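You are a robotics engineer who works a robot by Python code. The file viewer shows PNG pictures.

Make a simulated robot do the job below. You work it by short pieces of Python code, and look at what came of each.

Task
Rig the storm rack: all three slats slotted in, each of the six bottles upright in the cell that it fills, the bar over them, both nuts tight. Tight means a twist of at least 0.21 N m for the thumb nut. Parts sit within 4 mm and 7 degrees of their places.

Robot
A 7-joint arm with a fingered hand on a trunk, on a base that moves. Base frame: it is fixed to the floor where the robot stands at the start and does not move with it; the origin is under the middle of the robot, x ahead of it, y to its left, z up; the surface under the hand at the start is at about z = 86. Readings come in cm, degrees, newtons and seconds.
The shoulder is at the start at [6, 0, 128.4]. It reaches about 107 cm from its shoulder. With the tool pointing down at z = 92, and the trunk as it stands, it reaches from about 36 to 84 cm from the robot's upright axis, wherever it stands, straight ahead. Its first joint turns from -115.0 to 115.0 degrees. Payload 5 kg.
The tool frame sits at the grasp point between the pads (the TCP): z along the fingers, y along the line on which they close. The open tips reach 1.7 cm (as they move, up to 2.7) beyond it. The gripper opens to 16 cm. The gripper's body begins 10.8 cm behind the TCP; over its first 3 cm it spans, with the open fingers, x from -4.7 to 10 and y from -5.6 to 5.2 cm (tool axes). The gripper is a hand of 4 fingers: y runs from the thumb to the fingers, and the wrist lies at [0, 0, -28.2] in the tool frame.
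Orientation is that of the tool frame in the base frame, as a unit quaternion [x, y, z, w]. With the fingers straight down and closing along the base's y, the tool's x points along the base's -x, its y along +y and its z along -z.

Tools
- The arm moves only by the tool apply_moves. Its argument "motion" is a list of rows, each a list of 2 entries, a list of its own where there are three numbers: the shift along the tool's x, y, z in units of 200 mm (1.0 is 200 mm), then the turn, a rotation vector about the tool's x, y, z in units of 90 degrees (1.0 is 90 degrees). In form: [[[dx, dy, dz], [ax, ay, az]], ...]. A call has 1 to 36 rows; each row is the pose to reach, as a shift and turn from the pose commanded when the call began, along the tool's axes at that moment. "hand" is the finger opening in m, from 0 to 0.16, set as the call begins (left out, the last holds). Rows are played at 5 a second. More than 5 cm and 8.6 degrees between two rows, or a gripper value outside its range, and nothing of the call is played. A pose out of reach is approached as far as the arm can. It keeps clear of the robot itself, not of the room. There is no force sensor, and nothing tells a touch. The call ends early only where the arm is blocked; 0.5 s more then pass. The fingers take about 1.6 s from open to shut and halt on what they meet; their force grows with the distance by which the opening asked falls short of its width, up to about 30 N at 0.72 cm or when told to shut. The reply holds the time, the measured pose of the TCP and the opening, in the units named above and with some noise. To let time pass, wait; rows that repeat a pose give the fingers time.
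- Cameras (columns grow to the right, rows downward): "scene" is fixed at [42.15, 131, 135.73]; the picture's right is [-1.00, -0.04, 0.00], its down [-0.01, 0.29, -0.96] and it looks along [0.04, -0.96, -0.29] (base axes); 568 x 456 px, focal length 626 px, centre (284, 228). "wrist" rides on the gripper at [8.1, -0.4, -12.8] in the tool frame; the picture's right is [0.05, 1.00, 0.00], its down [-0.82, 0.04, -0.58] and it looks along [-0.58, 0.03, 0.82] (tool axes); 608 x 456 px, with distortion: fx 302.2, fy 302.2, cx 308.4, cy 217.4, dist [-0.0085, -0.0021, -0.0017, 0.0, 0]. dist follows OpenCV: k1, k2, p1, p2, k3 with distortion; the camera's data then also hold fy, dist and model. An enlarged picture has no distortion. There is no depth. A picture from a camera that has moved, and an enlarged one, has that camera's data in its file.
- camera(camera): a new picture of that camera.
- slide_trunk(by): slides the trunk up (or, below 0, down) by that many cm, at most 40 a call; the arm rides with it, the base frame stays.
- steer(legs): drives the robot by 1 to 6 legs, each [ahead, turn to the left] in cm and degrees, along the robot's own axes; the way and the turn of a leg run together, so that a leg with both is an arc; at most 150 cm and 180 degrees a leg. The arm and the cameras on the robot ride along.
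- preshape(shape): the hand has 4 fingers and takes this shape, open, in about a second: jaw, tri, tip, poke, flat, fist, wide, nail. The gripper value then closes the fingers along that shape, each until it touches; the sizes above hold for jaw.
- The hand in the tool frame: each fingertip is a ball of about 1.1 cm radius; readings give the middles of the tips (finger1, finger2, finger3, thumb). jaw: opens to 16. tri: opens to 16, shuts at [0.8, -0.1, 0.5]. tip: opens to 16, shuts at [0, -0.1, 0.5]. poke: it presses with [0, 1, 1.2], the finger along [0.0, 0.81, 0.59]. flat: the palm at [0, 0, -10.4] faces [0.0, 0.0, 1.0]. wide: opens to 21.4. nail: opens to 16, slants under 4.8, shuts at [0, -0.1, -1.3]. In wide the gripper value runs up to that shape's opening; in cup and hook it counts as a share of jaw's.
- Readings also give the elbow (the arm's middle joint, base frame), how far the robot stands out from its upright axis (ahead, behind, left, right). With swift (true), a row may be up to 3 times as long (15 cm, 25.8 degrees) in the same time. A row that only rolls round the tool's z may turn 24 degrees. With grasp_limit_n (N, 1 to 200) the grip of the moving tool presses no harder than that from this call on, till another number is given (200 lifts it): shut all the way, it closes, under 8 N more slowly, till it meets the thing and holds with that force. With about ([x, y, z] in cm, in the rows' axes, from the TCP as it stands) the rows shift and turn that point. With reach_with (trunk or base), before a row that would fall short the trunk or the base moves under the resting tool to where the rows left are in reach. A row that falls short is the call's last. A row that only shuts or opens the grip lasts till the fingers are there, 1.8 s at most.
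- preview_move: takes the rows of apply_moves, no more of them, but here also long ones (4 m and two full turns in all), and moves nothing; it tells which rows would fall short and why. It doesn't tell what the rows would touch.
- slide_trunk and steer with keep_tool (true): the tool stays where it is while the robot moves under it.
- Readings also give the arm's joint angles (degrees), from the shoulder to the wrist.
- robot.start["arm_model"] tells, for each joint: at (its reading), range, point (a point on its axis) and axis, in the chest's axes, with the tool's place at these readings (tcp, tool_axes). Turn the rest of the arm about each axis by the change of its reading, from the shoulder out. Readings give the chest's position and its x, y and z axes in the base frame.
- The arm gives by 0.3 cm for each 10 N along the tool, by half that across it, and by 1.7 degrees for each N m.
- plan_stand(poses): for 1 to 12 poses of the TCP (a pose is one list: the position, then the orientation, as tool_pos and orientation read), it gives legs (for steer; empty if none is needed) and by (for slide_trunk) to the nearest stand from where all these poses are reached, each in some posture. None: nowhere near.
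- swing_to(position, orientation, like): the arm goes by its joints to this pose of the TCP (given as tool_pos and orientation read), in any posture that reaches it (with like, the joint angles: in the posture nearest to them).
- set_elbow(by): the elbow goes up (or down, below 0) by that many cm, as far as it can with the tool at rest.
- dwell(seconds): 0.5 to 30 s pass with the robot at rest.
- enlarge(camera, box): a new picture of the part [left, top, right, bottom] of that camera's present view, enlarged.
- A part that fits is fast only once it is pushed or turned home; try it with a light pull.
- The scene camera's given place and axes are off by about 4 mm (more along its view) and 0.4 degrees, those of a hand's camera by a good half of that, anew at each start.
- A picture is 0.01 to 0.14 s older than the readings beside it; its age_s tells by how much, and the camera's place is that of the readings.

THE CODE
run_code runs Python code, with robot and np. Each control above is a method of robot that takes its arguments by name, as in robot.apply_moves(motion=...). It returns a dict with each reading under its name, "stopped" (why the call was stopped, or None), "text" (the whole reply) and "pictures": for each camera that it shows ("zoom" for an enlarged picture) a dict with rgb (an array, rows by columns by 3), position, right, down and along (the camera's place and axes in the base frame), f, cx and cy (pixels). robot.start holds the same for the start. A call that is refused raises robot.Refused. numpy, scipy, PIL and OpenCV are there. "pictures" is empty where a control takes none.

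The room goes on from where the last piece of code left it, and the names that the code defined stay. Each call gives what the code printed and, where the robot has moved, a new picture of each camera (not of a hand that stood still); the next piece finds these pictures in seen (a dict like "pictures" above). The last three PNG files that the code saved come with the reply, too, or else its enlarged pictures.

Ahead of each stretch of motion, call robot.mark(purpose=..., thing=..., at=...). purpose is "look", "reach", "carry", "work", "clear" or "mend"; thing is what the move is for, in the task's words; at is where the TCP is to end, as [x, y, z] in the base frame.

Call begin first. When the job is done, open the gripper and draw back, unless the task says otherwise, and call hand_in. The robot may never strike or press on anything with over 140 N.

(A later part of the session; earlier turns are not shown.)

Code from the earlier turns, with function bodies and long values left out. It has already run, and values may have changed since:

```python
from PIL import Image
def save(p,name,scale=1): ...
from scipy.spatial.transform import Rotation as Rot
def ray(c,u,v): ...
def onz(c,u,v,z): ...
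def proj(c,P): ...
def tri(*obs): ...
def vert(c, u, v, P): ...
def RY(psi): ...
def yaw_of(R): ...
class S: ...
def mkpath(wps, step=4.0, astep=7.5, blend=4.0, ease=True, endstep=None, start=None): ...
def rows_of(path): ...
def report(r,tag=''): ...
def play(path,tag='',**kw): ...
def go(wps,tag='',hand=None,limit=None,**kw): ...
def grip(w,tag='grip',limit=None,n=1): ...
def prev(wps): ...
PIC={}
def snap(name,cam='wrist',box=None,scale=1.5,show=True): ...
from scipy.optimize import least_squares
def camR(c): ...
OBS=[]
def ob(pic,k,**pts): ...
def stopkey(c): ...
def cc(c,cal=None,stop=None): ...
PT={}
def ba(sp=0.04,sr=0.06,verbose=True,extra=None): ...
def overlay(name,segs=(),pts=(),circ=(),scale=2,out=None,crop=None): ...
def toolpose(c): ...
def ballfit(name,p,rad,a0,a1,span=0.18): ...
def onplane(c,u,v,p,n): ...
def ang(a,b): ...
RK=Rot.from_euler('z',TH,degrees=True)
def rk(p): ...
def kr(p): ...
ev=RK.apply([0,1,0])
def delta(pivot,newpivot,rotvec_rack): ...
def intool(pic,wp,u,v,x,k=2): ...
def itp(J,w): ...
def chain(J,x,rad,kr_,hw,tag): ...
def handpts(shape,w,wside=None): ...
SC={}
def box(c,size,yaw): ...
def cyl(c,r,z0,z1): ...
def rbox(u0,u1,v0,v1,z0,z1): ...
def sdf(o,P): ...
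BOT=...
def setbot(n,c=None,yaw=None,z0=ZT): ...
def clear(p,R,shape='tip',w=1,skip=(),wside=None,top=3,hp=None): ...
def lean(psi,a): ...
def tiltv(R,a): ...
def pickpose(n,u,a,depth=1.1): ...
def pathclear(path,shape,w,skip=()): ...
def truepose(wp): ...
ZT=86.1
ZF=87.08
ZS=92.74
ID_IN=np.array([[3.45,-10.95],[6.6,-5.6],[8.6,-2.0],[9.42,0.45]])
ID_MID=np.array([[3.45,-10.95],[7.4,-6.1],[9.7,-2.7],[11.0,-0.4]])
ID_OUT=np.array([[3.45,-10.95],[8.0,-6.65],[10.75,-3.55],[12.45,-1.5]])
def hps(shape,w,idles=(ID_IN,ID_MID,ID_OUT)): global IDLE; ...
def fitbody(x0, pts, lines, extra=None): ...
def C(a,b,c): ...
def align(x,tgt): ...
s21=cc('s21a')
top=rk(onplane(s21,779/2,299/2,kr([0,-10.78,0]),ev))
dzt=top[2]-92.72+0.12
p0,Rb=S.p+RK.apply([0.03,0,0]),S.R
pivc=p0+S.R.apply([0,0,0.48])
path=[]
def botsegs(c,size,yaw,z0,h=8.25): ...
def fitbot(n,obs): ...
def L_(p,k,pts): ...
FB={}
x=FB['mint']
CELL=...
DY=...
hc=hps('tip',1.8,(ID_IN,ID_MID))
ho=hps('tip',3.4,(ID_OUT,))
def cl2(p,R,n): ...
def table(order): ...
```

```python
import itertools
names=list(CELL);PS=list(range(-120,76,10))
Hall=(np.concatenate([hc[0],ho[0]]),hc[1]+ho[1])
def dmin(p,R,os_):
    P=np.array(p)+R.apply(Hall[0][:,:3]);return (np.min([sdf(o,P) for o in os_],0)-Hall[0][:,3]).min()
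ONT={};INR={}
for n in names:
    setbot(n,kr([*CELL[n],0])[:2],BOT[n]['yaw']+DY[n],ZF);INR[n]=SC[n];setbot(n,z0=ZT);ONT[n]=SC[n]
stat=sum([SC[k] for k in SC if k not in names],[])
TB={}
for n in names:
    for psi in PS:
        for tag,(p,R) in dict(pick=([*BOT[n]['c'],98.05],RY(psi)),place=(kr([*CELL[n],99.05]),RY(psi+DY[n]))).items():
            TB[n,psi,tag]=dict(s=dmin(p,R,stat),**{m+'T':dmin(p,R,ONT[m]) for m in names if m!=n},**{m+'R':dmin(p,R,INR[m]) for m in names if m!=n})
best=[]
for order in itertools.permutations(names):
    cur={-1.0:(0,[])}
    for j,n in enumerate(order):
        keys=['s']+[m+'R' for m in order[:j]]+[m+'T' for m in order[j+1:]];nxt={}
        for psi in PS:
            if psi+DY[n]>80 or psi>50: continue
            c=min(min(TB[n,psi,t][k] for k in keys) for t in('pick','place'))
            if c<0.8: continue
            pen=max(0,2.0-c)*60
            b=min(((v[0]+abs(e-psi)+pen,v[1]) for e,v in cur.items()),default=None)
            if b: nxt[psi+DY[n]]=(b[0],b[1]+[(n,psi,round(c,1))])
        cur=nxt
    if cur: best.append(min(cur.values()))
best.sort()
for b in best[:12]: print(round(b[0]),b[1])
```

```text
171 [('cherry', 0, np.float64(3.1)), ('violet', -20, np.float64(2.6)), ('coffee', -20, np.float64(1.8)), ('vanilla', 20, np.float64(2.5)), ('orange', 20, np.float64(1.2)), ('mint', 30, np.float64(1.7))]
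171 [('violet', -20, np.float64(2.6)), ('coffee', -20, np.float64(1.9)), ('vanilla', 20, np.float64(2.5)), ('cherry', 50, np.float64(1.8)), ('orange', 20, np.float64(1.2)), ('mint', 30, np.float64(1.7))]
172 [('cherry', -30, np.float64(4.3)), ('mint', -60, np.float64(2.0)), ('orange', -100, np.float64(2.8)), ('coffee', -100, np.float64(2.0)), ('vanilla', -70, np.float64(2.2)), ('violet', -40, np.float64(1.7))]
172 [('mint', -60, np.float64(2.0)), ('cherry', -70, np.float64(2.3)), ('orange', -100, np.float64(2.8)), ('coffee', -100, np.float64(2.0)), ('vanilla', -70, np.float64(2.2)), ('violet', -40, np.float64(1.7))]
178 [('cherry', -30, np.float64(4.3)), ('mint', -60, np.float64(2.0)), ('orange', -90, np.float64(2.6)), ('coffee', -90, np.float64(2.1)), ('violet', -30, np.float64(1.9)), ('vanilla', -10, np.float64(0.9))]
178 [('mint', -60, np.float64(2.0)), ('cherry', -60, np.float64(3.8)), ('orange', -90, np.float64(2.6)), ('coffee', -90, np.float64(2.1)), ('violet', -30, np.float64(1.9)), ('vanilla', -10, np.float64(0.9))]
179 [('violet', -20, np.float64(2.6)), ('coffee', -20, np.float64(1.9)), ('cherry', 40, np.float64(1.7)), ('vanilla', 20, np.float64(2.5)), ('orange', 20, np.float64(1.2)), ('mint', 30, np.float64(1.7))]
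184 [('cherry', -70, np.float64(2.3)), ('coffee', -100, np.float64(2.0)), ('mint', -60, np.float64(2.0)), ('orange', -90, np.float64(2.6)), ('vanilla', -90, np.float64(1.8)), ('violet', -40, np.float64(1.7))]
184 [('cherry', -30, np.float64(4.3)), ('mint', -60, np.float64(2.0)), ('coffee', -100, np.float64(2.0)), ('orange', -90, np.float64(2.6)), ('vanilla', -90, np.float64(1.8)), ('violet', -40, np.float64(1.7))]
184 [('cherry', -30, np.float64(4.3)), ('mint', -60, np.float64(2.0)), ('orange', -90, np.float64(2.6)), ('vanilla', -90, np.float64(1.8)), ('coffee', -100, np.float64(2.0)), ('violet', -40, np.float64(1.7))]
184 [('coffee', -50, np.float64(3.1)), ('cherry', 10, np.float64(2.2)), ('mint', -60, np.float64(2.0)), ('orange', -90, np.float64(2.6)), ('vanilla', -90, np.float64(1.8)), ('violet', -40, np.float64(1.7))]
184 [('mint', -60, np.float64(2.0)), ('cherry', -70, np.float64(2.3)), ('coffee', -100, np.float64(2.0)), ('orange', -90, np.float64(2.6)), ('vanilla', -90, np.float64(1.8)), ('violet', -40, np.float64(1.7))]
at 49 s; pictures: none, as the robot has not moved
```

```python
def RT(psi,t=4): return RY(psi)*Rot.from_euler('x',-t,degrees=True)
robot.mark(purpose='clear',thing='second cross slat',at=list(S.p+[0,0,10]))
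r=grip(1.6,'release')
PIN=np.array([0,-0.1,0.48])
def cappose(n,psi,ztop=98.45,depth=0.95):
    R=RT(psi);return np.array([*BOT[n]['c'],ztop-depth])-R.apply(PIN),R
pg,Rg=cappose('cherry',-30)
r=go([(S.p+[0,0,3.0],S.R)],'up',step=3,ease=False) if False else None
wps=[(S.p+[0,0,12],S.R),(pg+[0,1,7.5],Rg),(pg+[0,0,3.6],Rg)]
path=mkpath(wps,blend=5);hp=hps('tip',3.6,(ID_OUT,));print([clear(p,R,hp=hp)[0] for p,R in path])
prev(wps+[(pg,Rg)])
```

```text
release t 50.4 stop None pos [55.31, 33.13, 91.97] err [-0.   -0.01 -0.17] rot err [-0.05  0.18 -0.02] yaw -1.0 w 1.69 
   J [-23.7, 51.7, 10.9, 94.2, -17.6, 37.9, -61.8] tips [[2.99, 12.3, -1.43], [-0.03, 1.77, 0.55], [-2.99, 12.34, -1.39], [-0.04, -2.13, 0.41]]
[(1.07, 'postN', 'F1tip'), (2.1, 'postN', 'F1tip'), (5.52, 'postN', 'F1tip'), (5.08, 'postF', 'Tnail'), (3.85, 'postF', 'Tnail'), (4.58, 'postF', 'F2nail'), (4.71, 'postF', 'F2nail'), (7.1, 'postF', 'F2tip'), (7.29, 'cherry', 'Ttip'), (5.03, 'cherry', 'Tnail'), (4.75, 'cherry', 'Tnail'), (3.21, 'cherry', 'Tnail'), (2.02, 'cherry', 'Ttip')]
every row is in reach
fingertips at the last pose, as now bent (base frame): [[47.1, 13.8, 100.0], [44.5, 3.4, 97.3], [52.3, 10.8, 100.0], [42.5, 0.0, 97.2]]
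at 50 s; pictures: scene, wrist
```

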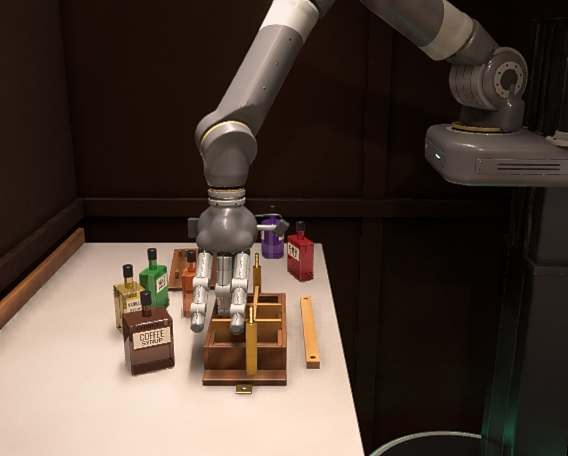

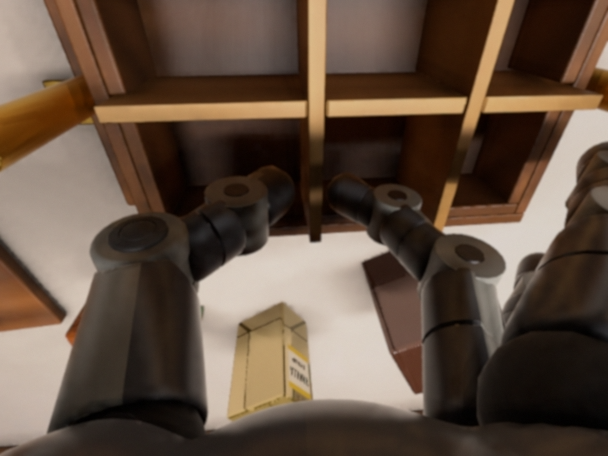

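```python
robot.mark(purpose='reach',thing='cherry bottle',at=list(pg))
r=play(path,'above cherry',hand=3.4)
snap('w23',show=False);print(truepose('w23')[0],S.p)
snap('w23a',box=[180,20,440,260],scale=2)
snap('s23a','scene',box=[255,190,345,290],scale=2)
```

```text
above cherry t 53.5 stop None pos [43.36, 1.7, 101.53] err [-0.18 -0.09 -0.06] rot err [-0.08  0.02  0.09] yaw -29.9 w 3.44 
   J [6.4, 19.9, 6.9, 136.2, -3.4, 25.5, -69.2] tips [[2.95, 12.51, -1.47], [-0.01, 2.67, 0.63], [-3.05, 12.43, -1.48], [0.04, -3.02, 0.39]]
[ 43.39   1.8  101.59] [ 43.54   1.79 101.59]
at 53 s; pictures: scene, wrist, w23a.png, s23a.png
```

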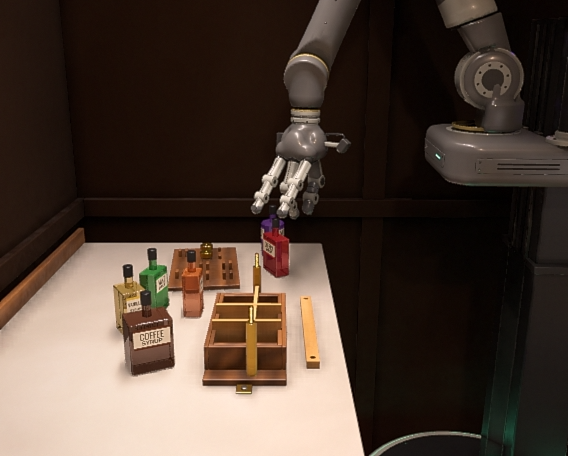

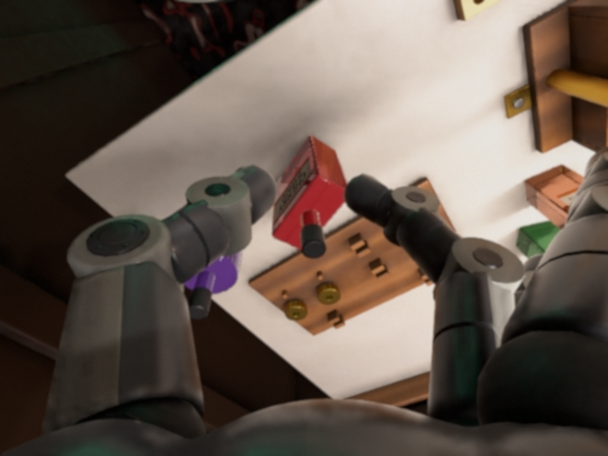

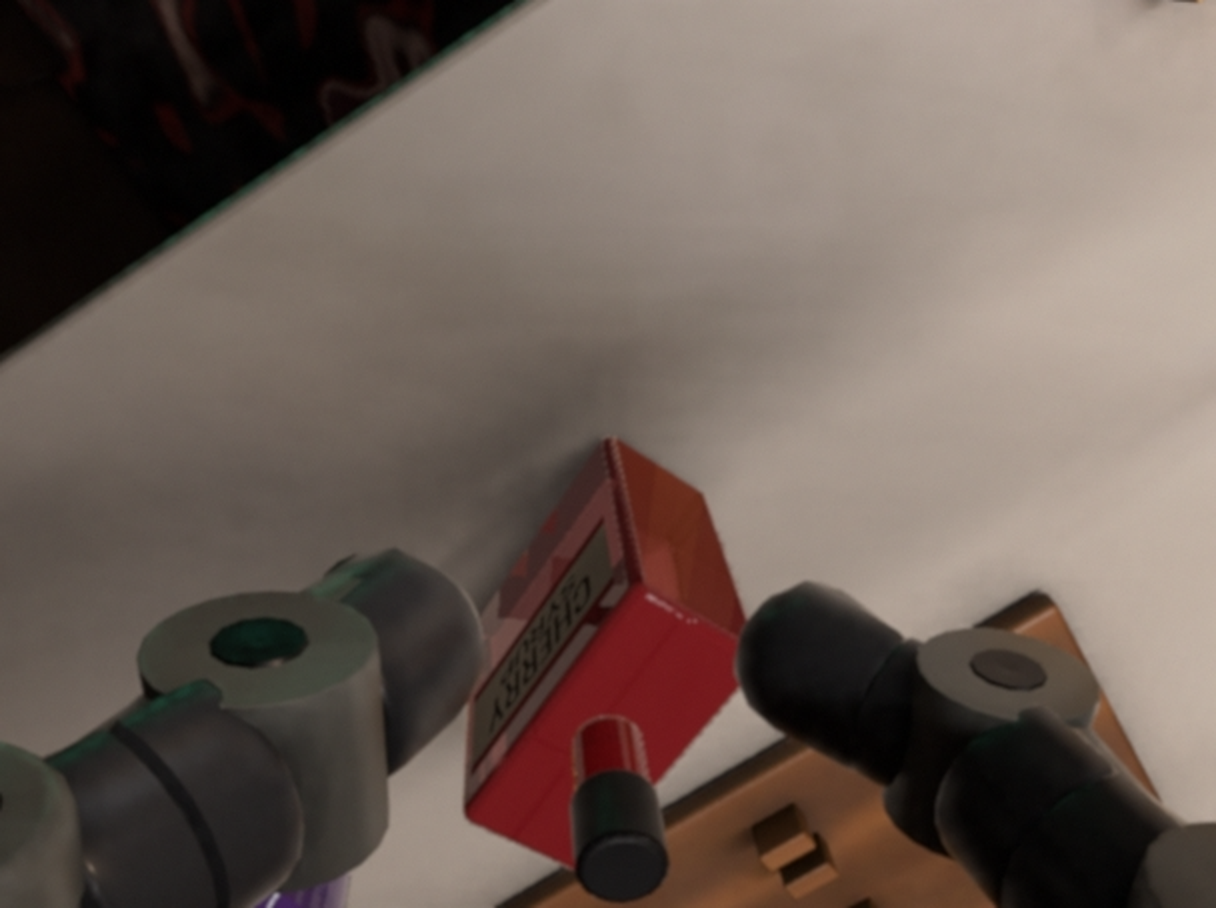

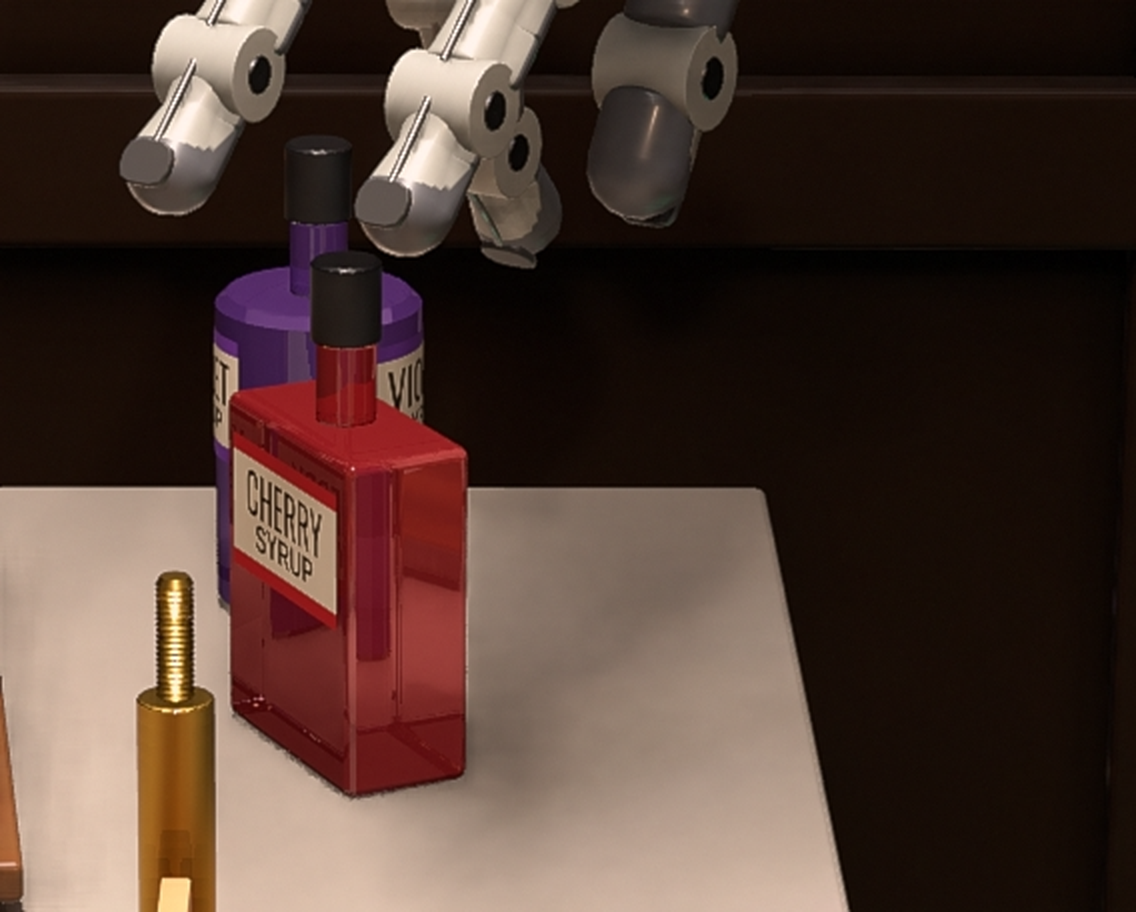

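```python
ob('w23a',2,st3=(1045,603));ob('w23',1,nutA=(329,294),nutB=(296,311),st1=(249,284),st2=(315,335),vcap=(198,312))
ob('w23a',2,chcap2=(622,866));ob('s23a',2,chcap2=(346,260),vcap=(319,143))
ba(sp=0.07,sr=0.08,verbose=False);O=PT['inNR'].copy();O[2]=0
print(PT['chcap2'],PT['vcap'])
BOT['cherry'].update(c=PT['chcap2'][:2])
FB['cherry']=fitbot('cherry',L_('w23a',2,[(640,586),(464,815),(610,438),(703,494)])+L_('s23a',2,[(231,397),(351,470),(467,451),(353,796),(465,775),(232,710)]))
s_=snap('s23b','scene',box=[100,190,340,410],show=False)
a=PIC['a']['rgb'].astype(int);b_=s_['rgb'].astype(int)
Image.fromarray(np.concatenate([s_['rgb'],np.clip(np.abs(a-b_)*2,0,255).astype(np.uint8)],1)).save('diff.png')
```

```text
cost 61.989917936963764 n 182 
wrist [-0.16  0.13  0.33 -0.06 -0.03 -0.2 ] [0.05 0.09 0.13 0.08 0.08 0.08] 
scene [-0.06 -0.32 -0.21  0.06  0.21 -0.02] [0.15 0.2  0.24 0.08 0.07 0.09]
big [('w23', 'nutA', array([0.1, 3.9])), ('w23', 'nutB', array([0.1, 3.2]))]
[49.07 -0.52 98.49] [ 50.28 -11.53  98.43]
cherry [ 49.07  -0.52 -60.96   6.73   2.99  94.36] rms 1.0 [np.int64(4), np.int64(5), np.int64(0), np.int64(3), np.int64(6), np.int64(7), np.int64(4), np.int64(3), np.int64(0), np.int64(2)]
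at 53 s; pictures: diff.png
```

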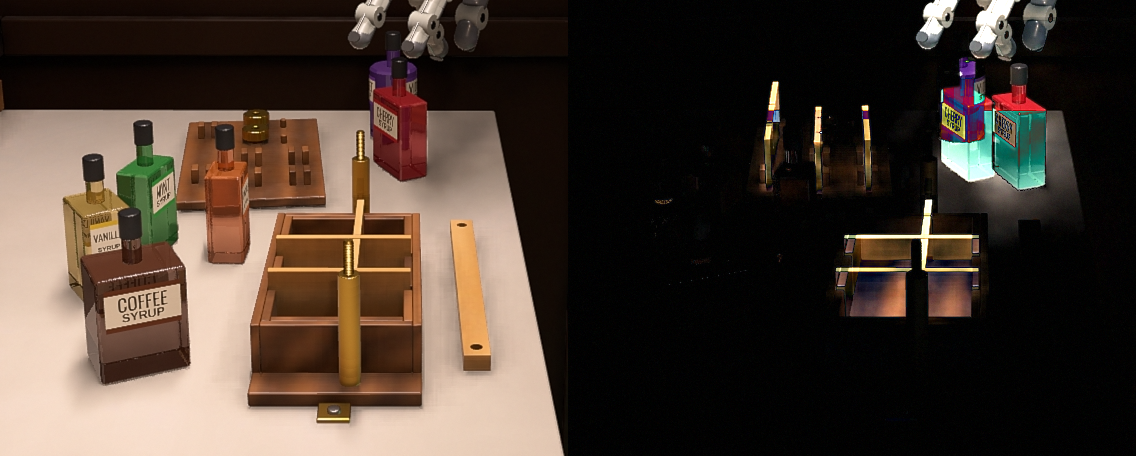

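```python
OBS[:]=[o for o in OBS if not(o[0]=='w23' and o[1] in('nutA','nutB'))]
ba(sp=0.07,sr=0.08,verbose=False);O=PT['inNR'].copy();O[2]=0
x=FB['cherry'];BOT['cherry'].update(c=PT['chcap2'][:2],yaw=x[2]);setbot('cherry',z0=ZT);DY['cherry']=-87.5-x[2]
pg,Rg=cappose('cherry',-30);err=np.array([-0.08,0,-0.12])
wps=[(pg-err+[0,0,3.4],Rg),(pg-err,Rg)]
path=mkpath(wps,blend=1.6,step=2.6);print([clear(p,R,hp=hp)[0] for p,R in path])
robot.mark(purpose='reach',thing='cherry bottle',at=list(pg))
r=play(path,'at cherry')
snap('w24',show=False);print(truepose('w24')[0],pg)
snap('w24a',box=[210,70,410,260],scale=2)
snap('s24a','scene',box=[235,190,325,290],scale=2)
```

```text
cost 52.295140436352526 n 180 
wrist [-0.16  0.13  0.33 -0.05 -0.03 -0.19] [0.05 0.09 0.13 0.08 0.08 0.08] 
scene [-0.05 -0.32 -0.21  0.07  0.21 -0.01] [0.15 0.2  0.24 0.08 0.07 0.09]
big []
[(3.84, 'cherry', 'F2tip'), (2.45, 'cherry', 'F2nail'), (1.49, 'cherry', 'Ttip'), (0.81, 'cherry', 'Ttip'), (0.81, 'cherry', 'Ttip')]
at cherry t 54.9 stop None pos [49.23, -0.55, 97.78] err [ 0.07 -0.1  -0.33] rot err [ 0.03 -0.   -0.05] yaw -30.0 w 3.44 
   J [7.0, 30.1, 4.4, 126.2, -2.8, 25.4, -73.1] tips [[2.95, 12.51, -1.47], [-0.01, 2.67, 0.63], [-3.05, 12.43, -1.48], [0.04, -3.02, 0.39]]
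[49.25 -0.59 97.86] [49.08 -0.45 97.99]
at 55 s; pictures: scene, wrist, w24a.png, s24a.png
```

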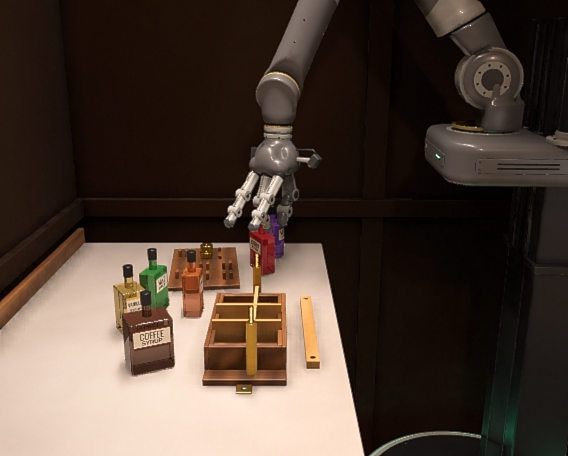

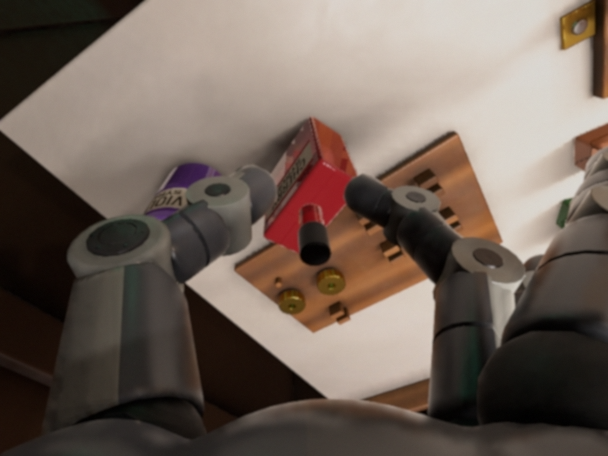

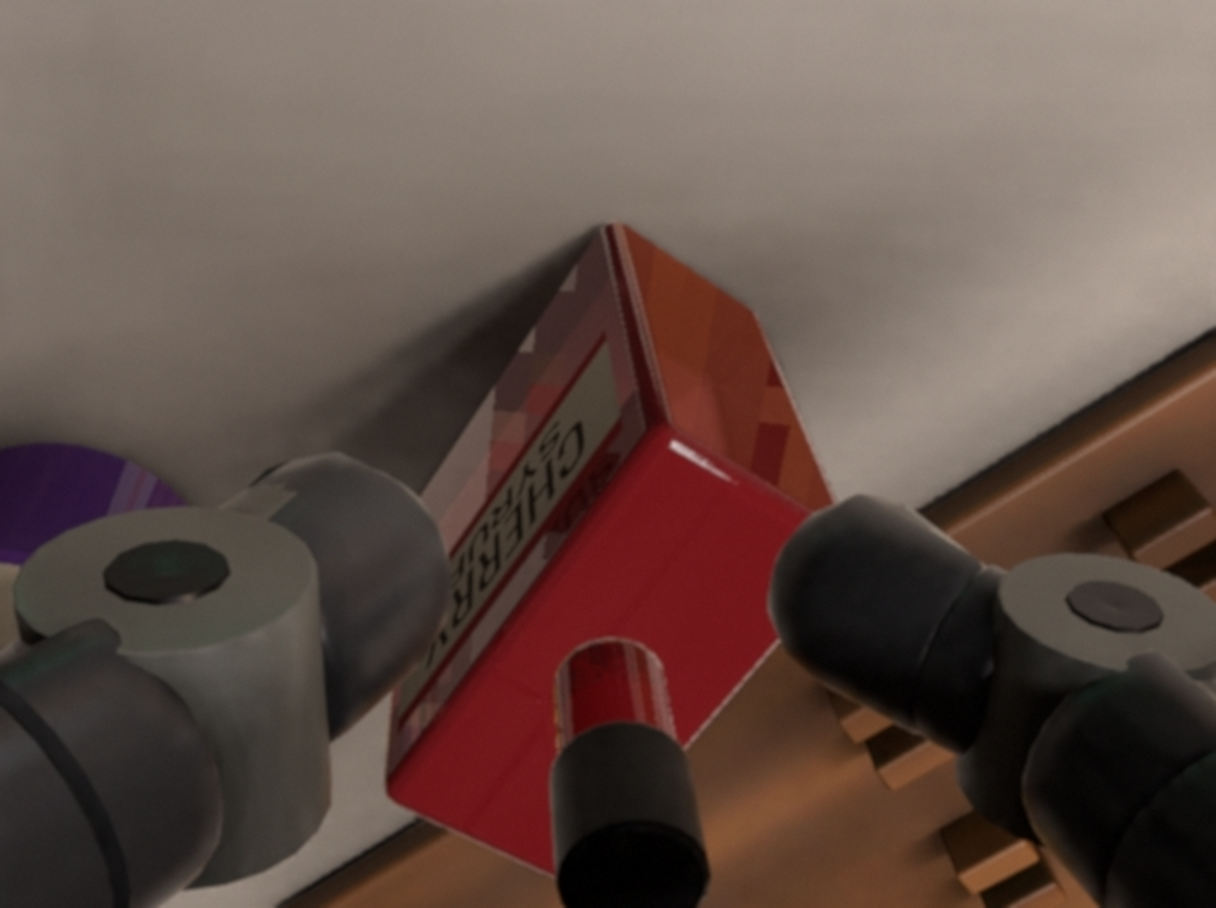

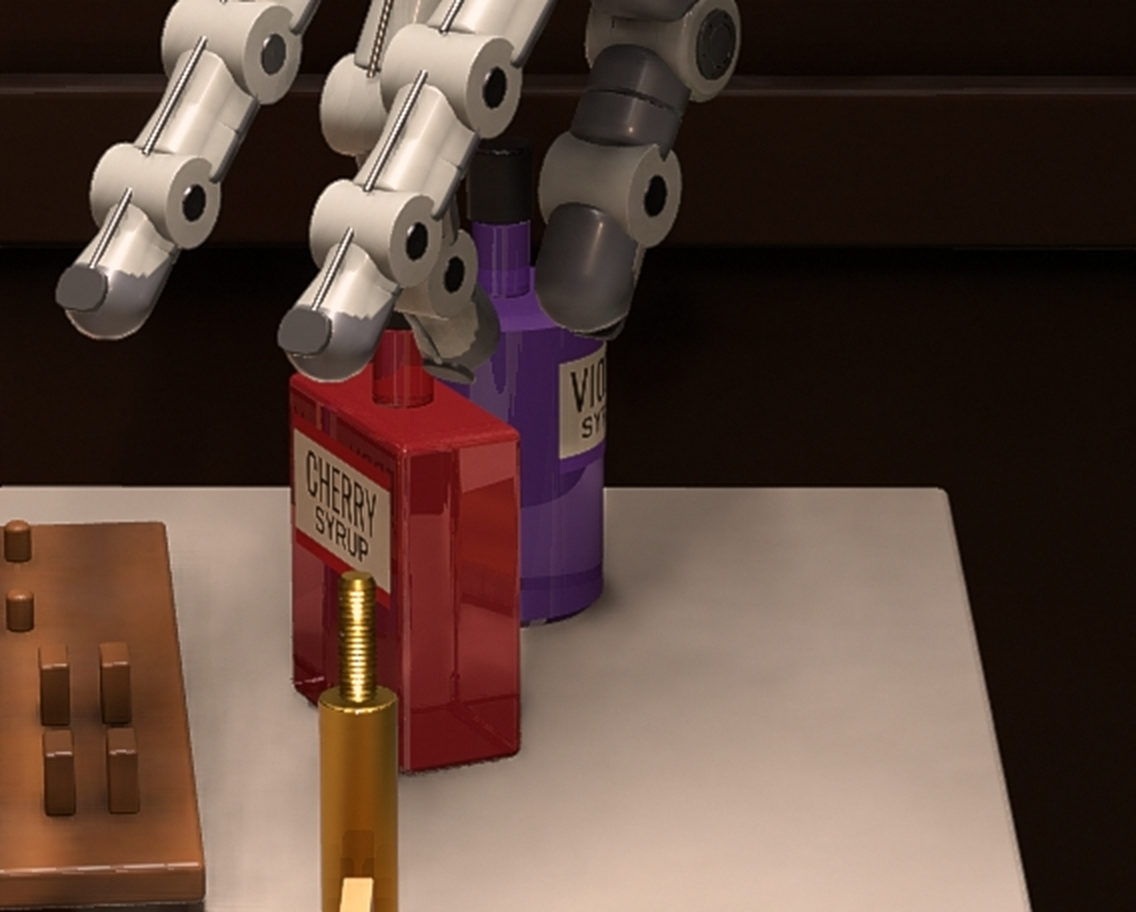

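```python
def capnow(wp,u,v,k=1,z=98.48): return onz(cc(wp),u/k,v/k,z)
print(capnow('w24',316,254))
a=snap('w24b',box=[230,100,400,280],show=False)
r=robot.dwell(seconds=1.0);report(r,'dwell')
b_=snap('w25b',box=[230,100,400,280],show=False);snap('w25',show=False)
Image.fromarray(np.concatenate([a['rgb'],b_['rgb']],1)).save('cmp.png')
snap('s25a','scene',box=[225,190,315,290],scale=2)
```

```text
[52.21 -1.88 98.48]
dwell t 55.9 stop None pos [49.19, -0.53, 97.75] err [ 0.03 -0.08 -0.36] rot err [-0.11 -0.09 -0.05] yaw -30.0 w 3.44 
   J [7.0, 30.1, 4.4, 126.3, -2.8, 25.2, -73.1] tips [[2.95, 12.51, -1.47], [-0.01, 2.67, 0.63], [-3.05, 12.43, -1.48], [0.04, -3.02, 0.39]]
at 56 s; pictures: scene, wrist, cmp.png, s25a.png
```

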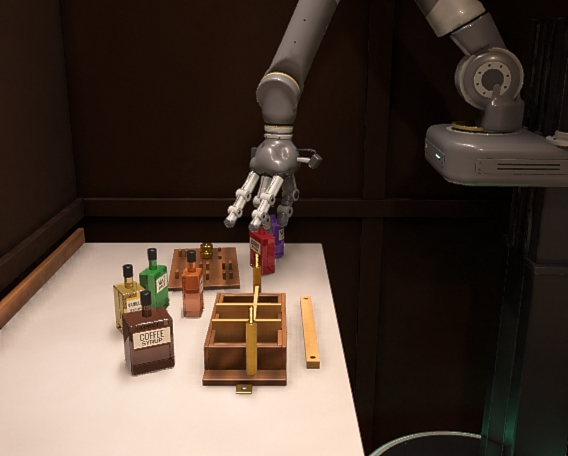

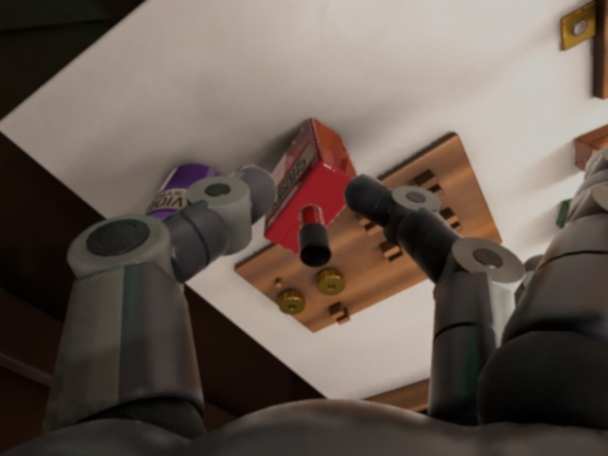

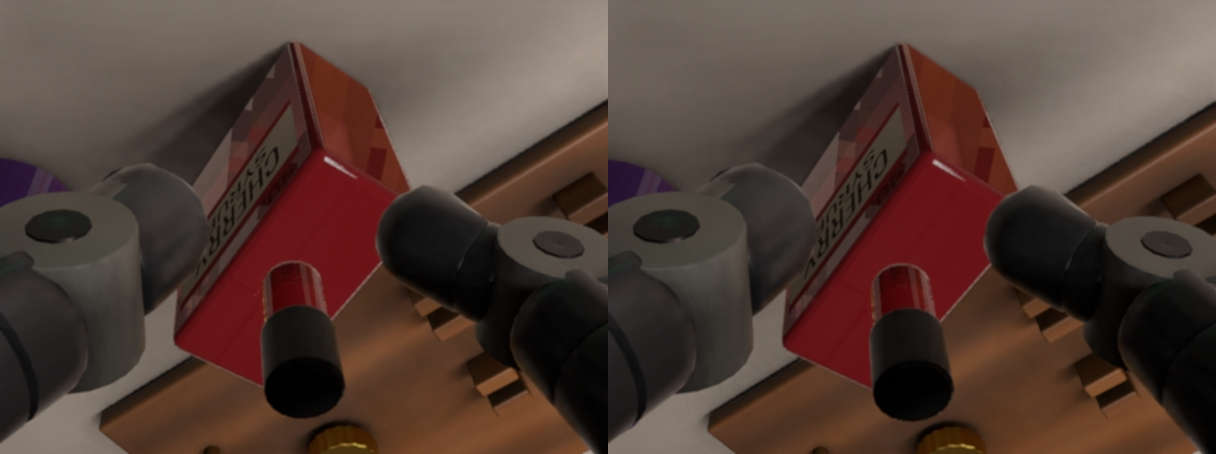

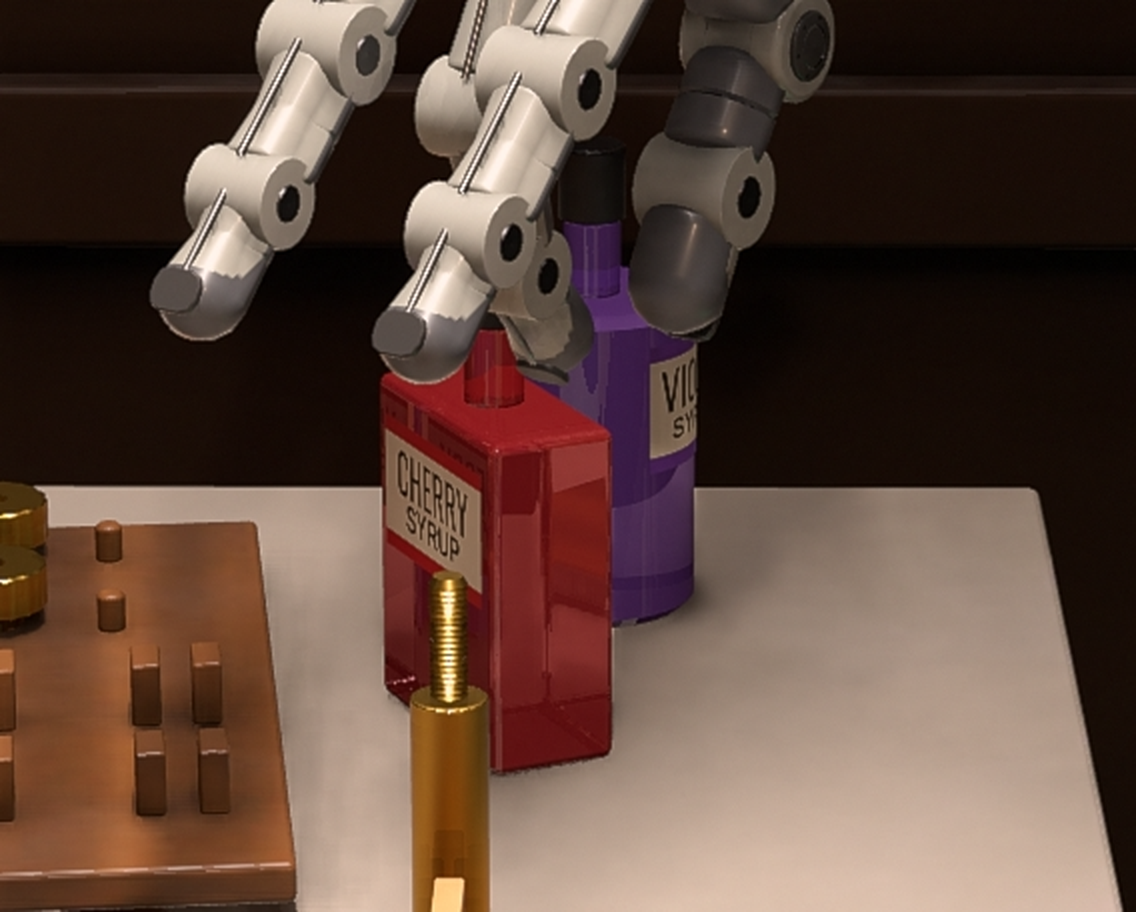

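```python
BOT['cherry'].update(c=np.array([52.2,-1.88]))
FB['cherry']=fitbot('cherry',L_('w25b',1,[(293,45),(372,92),(322,148),(176,343)])+L_('s25a',2,[(381,378),(497,447),(610,430),(610,754),(386,693),(497,774)]))
cap=capnow('w25b',304.5,391);print(cap)
x=FB['cherry'];BOT['cherry'].update(c=(x[:2]+cap[:2])/2,yaw=x[2]);setbot('cherry',z0=ZT);DY['cherry']=-87.5-x[2]
pg,Rg=cappose('cherry',-30);err=truepose('w25')[0]-S.p;print(err)
path=mkpath([(pg-err,Rg)],step=1.6);print([clear(p+err,R,hp=hp)[0] for p,R in path])
robot.mark(purpose='reach',thing='cherry bottle',at=list(pg))
r=play(path,'at cherry')
snap('w26',show=False);print(truepose('w26')[0],pg)
snap('w26a',box=[210,90,410,260],scale=2)
```

```text
cherry [ 52.15  -1.83 -61.28   6.63   3.14  94.37] rms 1.6 [np.int64(0), np.int64(3), np.int64(4), np.int64(5), np.int64(6), np.int64(7), np.int64(4), np.int64(0), np.int64(2), np.int64(3)]
[52.08 -1.92 98.48]
[-0.01 -0.14 -0.3 ]
[(1.57, 'cherry', 'F2tip'), (1.05, 'cherry', 'F2tip'), (0.88, 'cherry', 'F2tip'), (0.85, 'cherry', 'Ttip')]
at cherry t 56.9 stop None pos [52.19, -1.83, 98.14] err [ 0.04 -0.15 -0.15] rot err [ 0.03 -0.   -0.05] yaw -30.0 w 3.44 
   J [8.1, 32.3, 4.2, 120.8, -4.3, 29.3, -74.9] tips [[2.95, 12.51, -1.47], [-0.01, 2.67, 0.63], [-3.05, 12.43, -1.48], [0.04, -3.02, 0.39]]
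[52.2  -1.81 98.05] [52.15 -1.82 97.99]
at 57 s; pictures: scene, wrist, w26a.png
```

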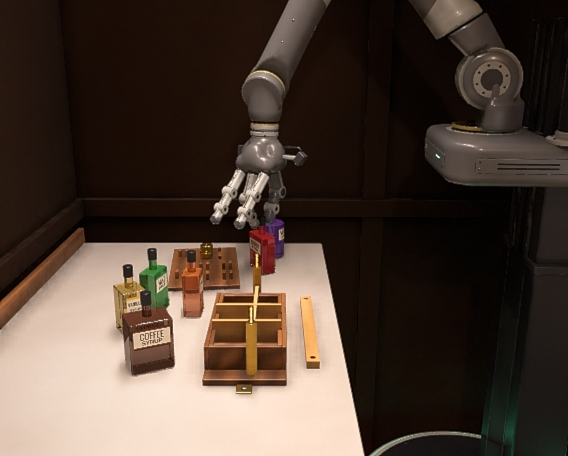

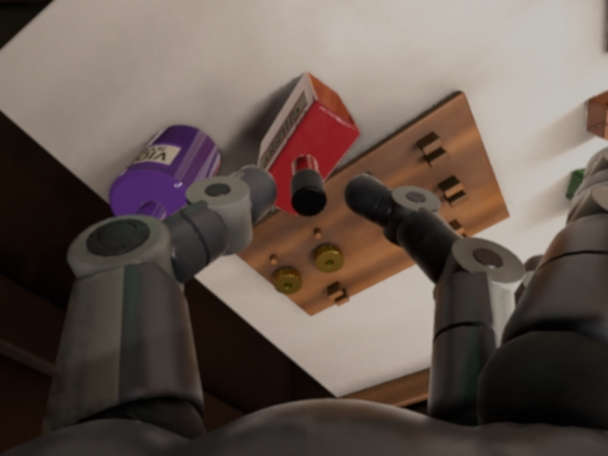

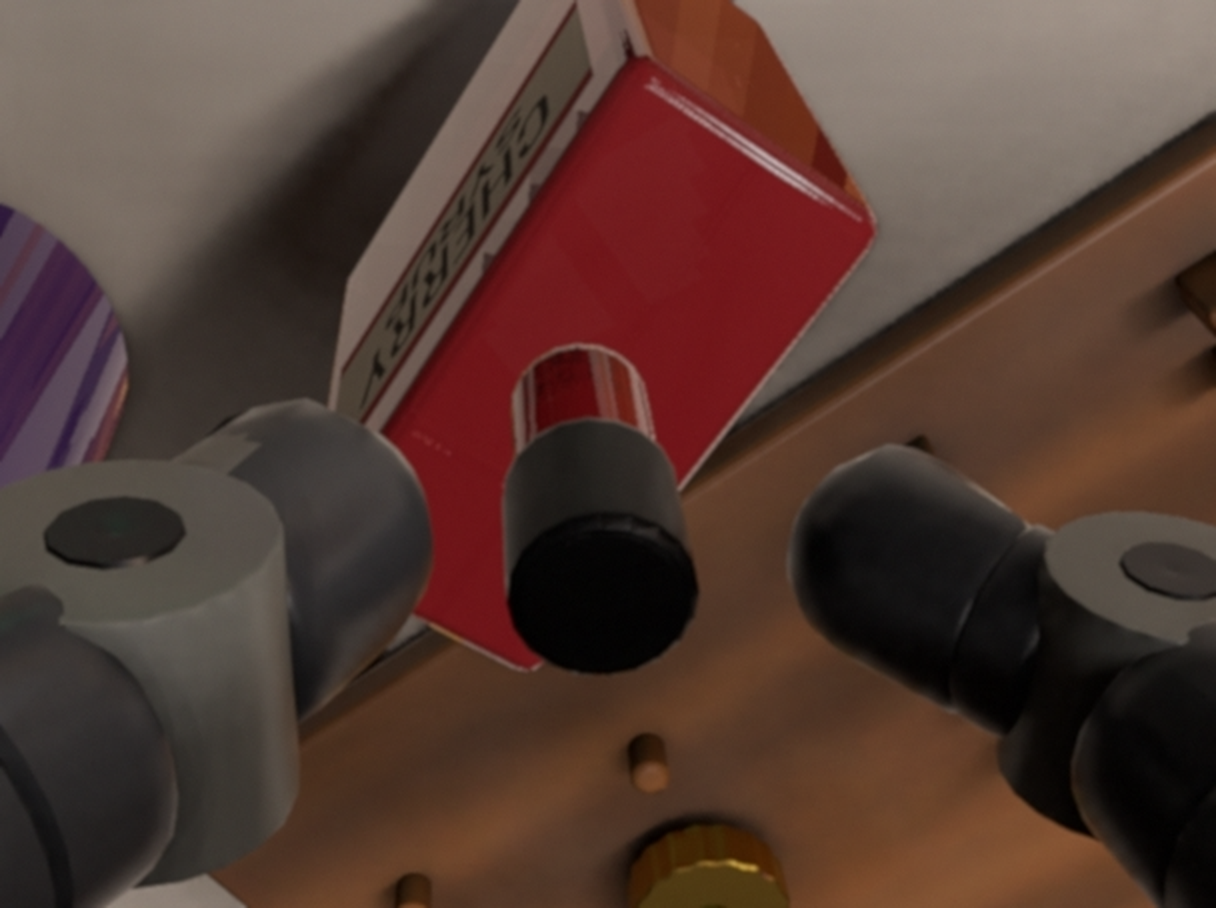

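```python
def cap_in_tool(pic,u,v,k=2,z=98.48):
    c=cc(pic,stop={});p,R=toolpose(pic);q=onz(c,u/k,v/k,z+p[2]-truepose_z(pic));return R.inv().apply(q-p-[0,0,0.95])
def truepose_z(pic): return truepose(pic)[0][2]
print(cap_in_tool('w26a',603,595))
r=grip(0,limit=20)
snap('w27',show=False);snap('w27a',box=[210,40,410,260],scale=2)
snap('s27a','scene',box=[215,190,315,290],scale=2)
```

```text
[ 0.06 -0.19  0.51]
grip t 58.8 stop None pos [52.16, -1.84, 98.09] err [ 0.01 -0.16 -0.2 ] rot err [-0.11 -0.09 -0.05] yaw -30.0 w 1.43 
   J [8.0, 32.3, 4.2, 120.9, -4.3, 29.1, -74.8] tips [[3.04, 11.2, -0.54], [-0.03, 1.5, 0.44], [-2.94, 11.16, -0.45], [0.05, -1.94, 0.3]]
at 59 s; pictures: scene, wrist, w27a.png, s27a.png
```

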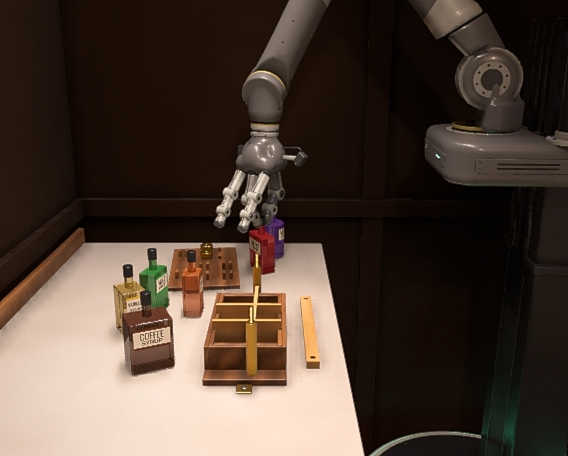

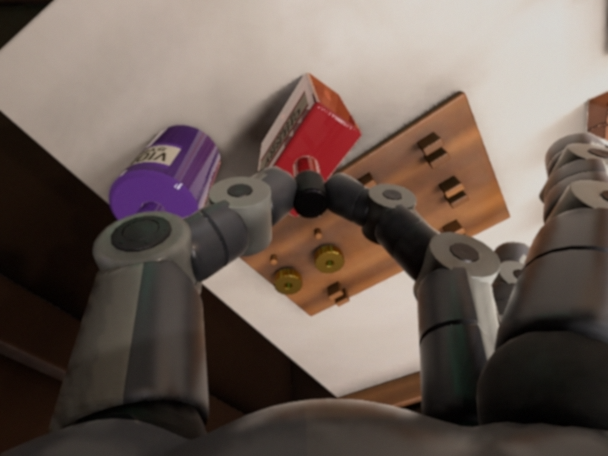

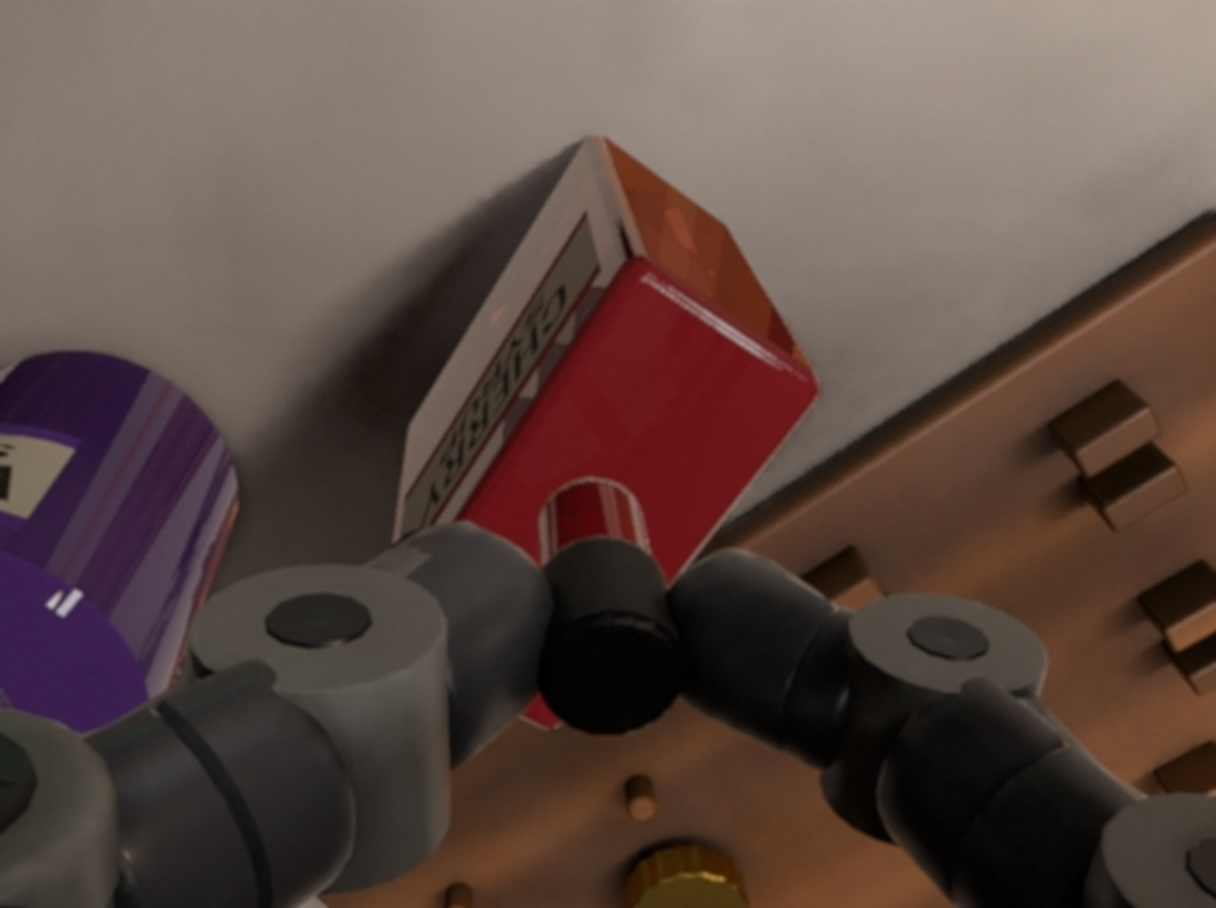

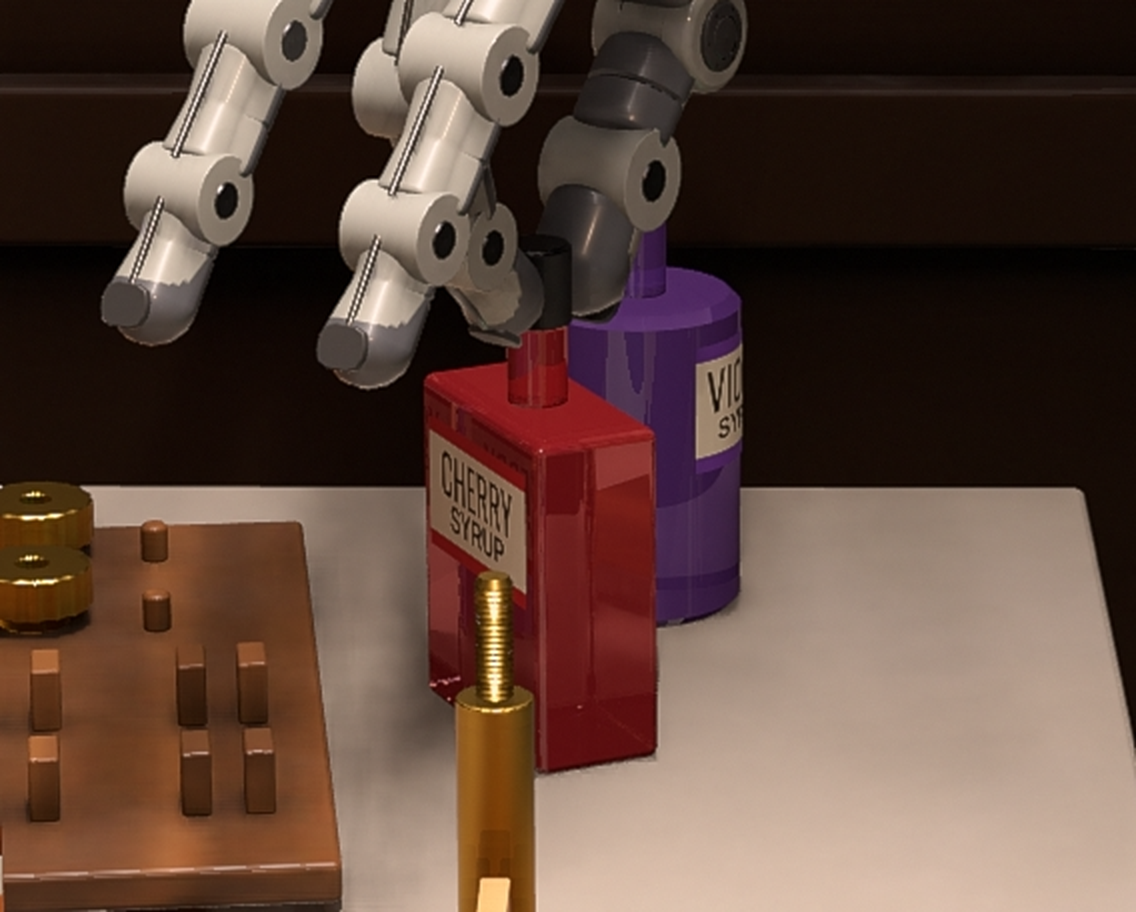

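```python
def carrypose(n,zb):
    D=Rot.from_euler('z',DY[n],degrees=True);c0=np.array([*BOT[n]['c'],ZT]);c1=kr([*CELL[n],zb])
    return c1+D.apply(S.p-c0),D*S.R
def botclear(path,n,p0,R0_):
    b=BOT[n];loc=[]
    for z in (0,2,4,6,8.3):
        for a in np.linspace(-1,1,5):
            for c in np.linspace(-1,1,5): loc.append(np.array([*b['c'],ZT+z])+Rot.from_euler('z',b['yaw'],degrees=True).apply([a*b['size'][0]/2,c*b['size'][1]/2,0]))
    loc=R0_.inv().apply(np.array(loc)-p0);H=(np.c_[loc,np.zeros(len(loc))],['b']*len(loc))
    return [clear(p,R,hp=H,skip=[n,'table'])[0][:2] for p,R in path]
pc,Rc=carrypose('cherry',93.6)
wps=[(S.p+[0,0,9],S.R),([49.5,15,112],RT(-45)),([pc[0],pc[1],112],Rc),(pc,Rc)]
path=mkpath(wps,step=3.5,blend=4);print(botclear(path,'cherry',S.p,S.R));print(min(clear(p,R,hp=hc,skip=['cherry'])[0] for p,R in path))
robot.mark(purpose='carry',thing='cherry bottle',at=list(pc-[0,0,6.5]))
r=play(path,'over cell')
snap('w28',show=False);snap('w28a',box=[170,0,450,260],scale=2)
snap('s28a','scene',box=[205,225,315,335],scale=2)
```

```text
[(3.7, 'violet'), (3.7, 'violet'), (4.45, 'violet'), (7.07, 'violet'), (10.25, 'violet'), (10.75, 'postF'), (7.89, 'postF'), (4.87, 'postF'), (2.14, 'postF'), (1.36, 'postF'), (1.32, 'postF'), (1.33, 'postF'), (2.36, 'postF'), (1.96, 'postF'), (0.88, 'long')]
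(5.16, 'violet', 'Tk')
over cell t 62.3 stop None pos [49.0, 29.17, 105.75] err [-0.04 -0.04 -0.04] rot err [0.1  0.13 0.12] yaw -56.1 w 1.42 
   J [-29.1, 27.8, 6.0, 112.0, -15.6, 42.2, -6.9] tips [[2.94, 9.92, 0.29], [0.05, 1.51, 0.62], [-3.07, 9.94, 0.31], [0.05, -1.94, 0.3]]
at 62 s; pictures: scene, wrist, w28a.png, s28a.png
```

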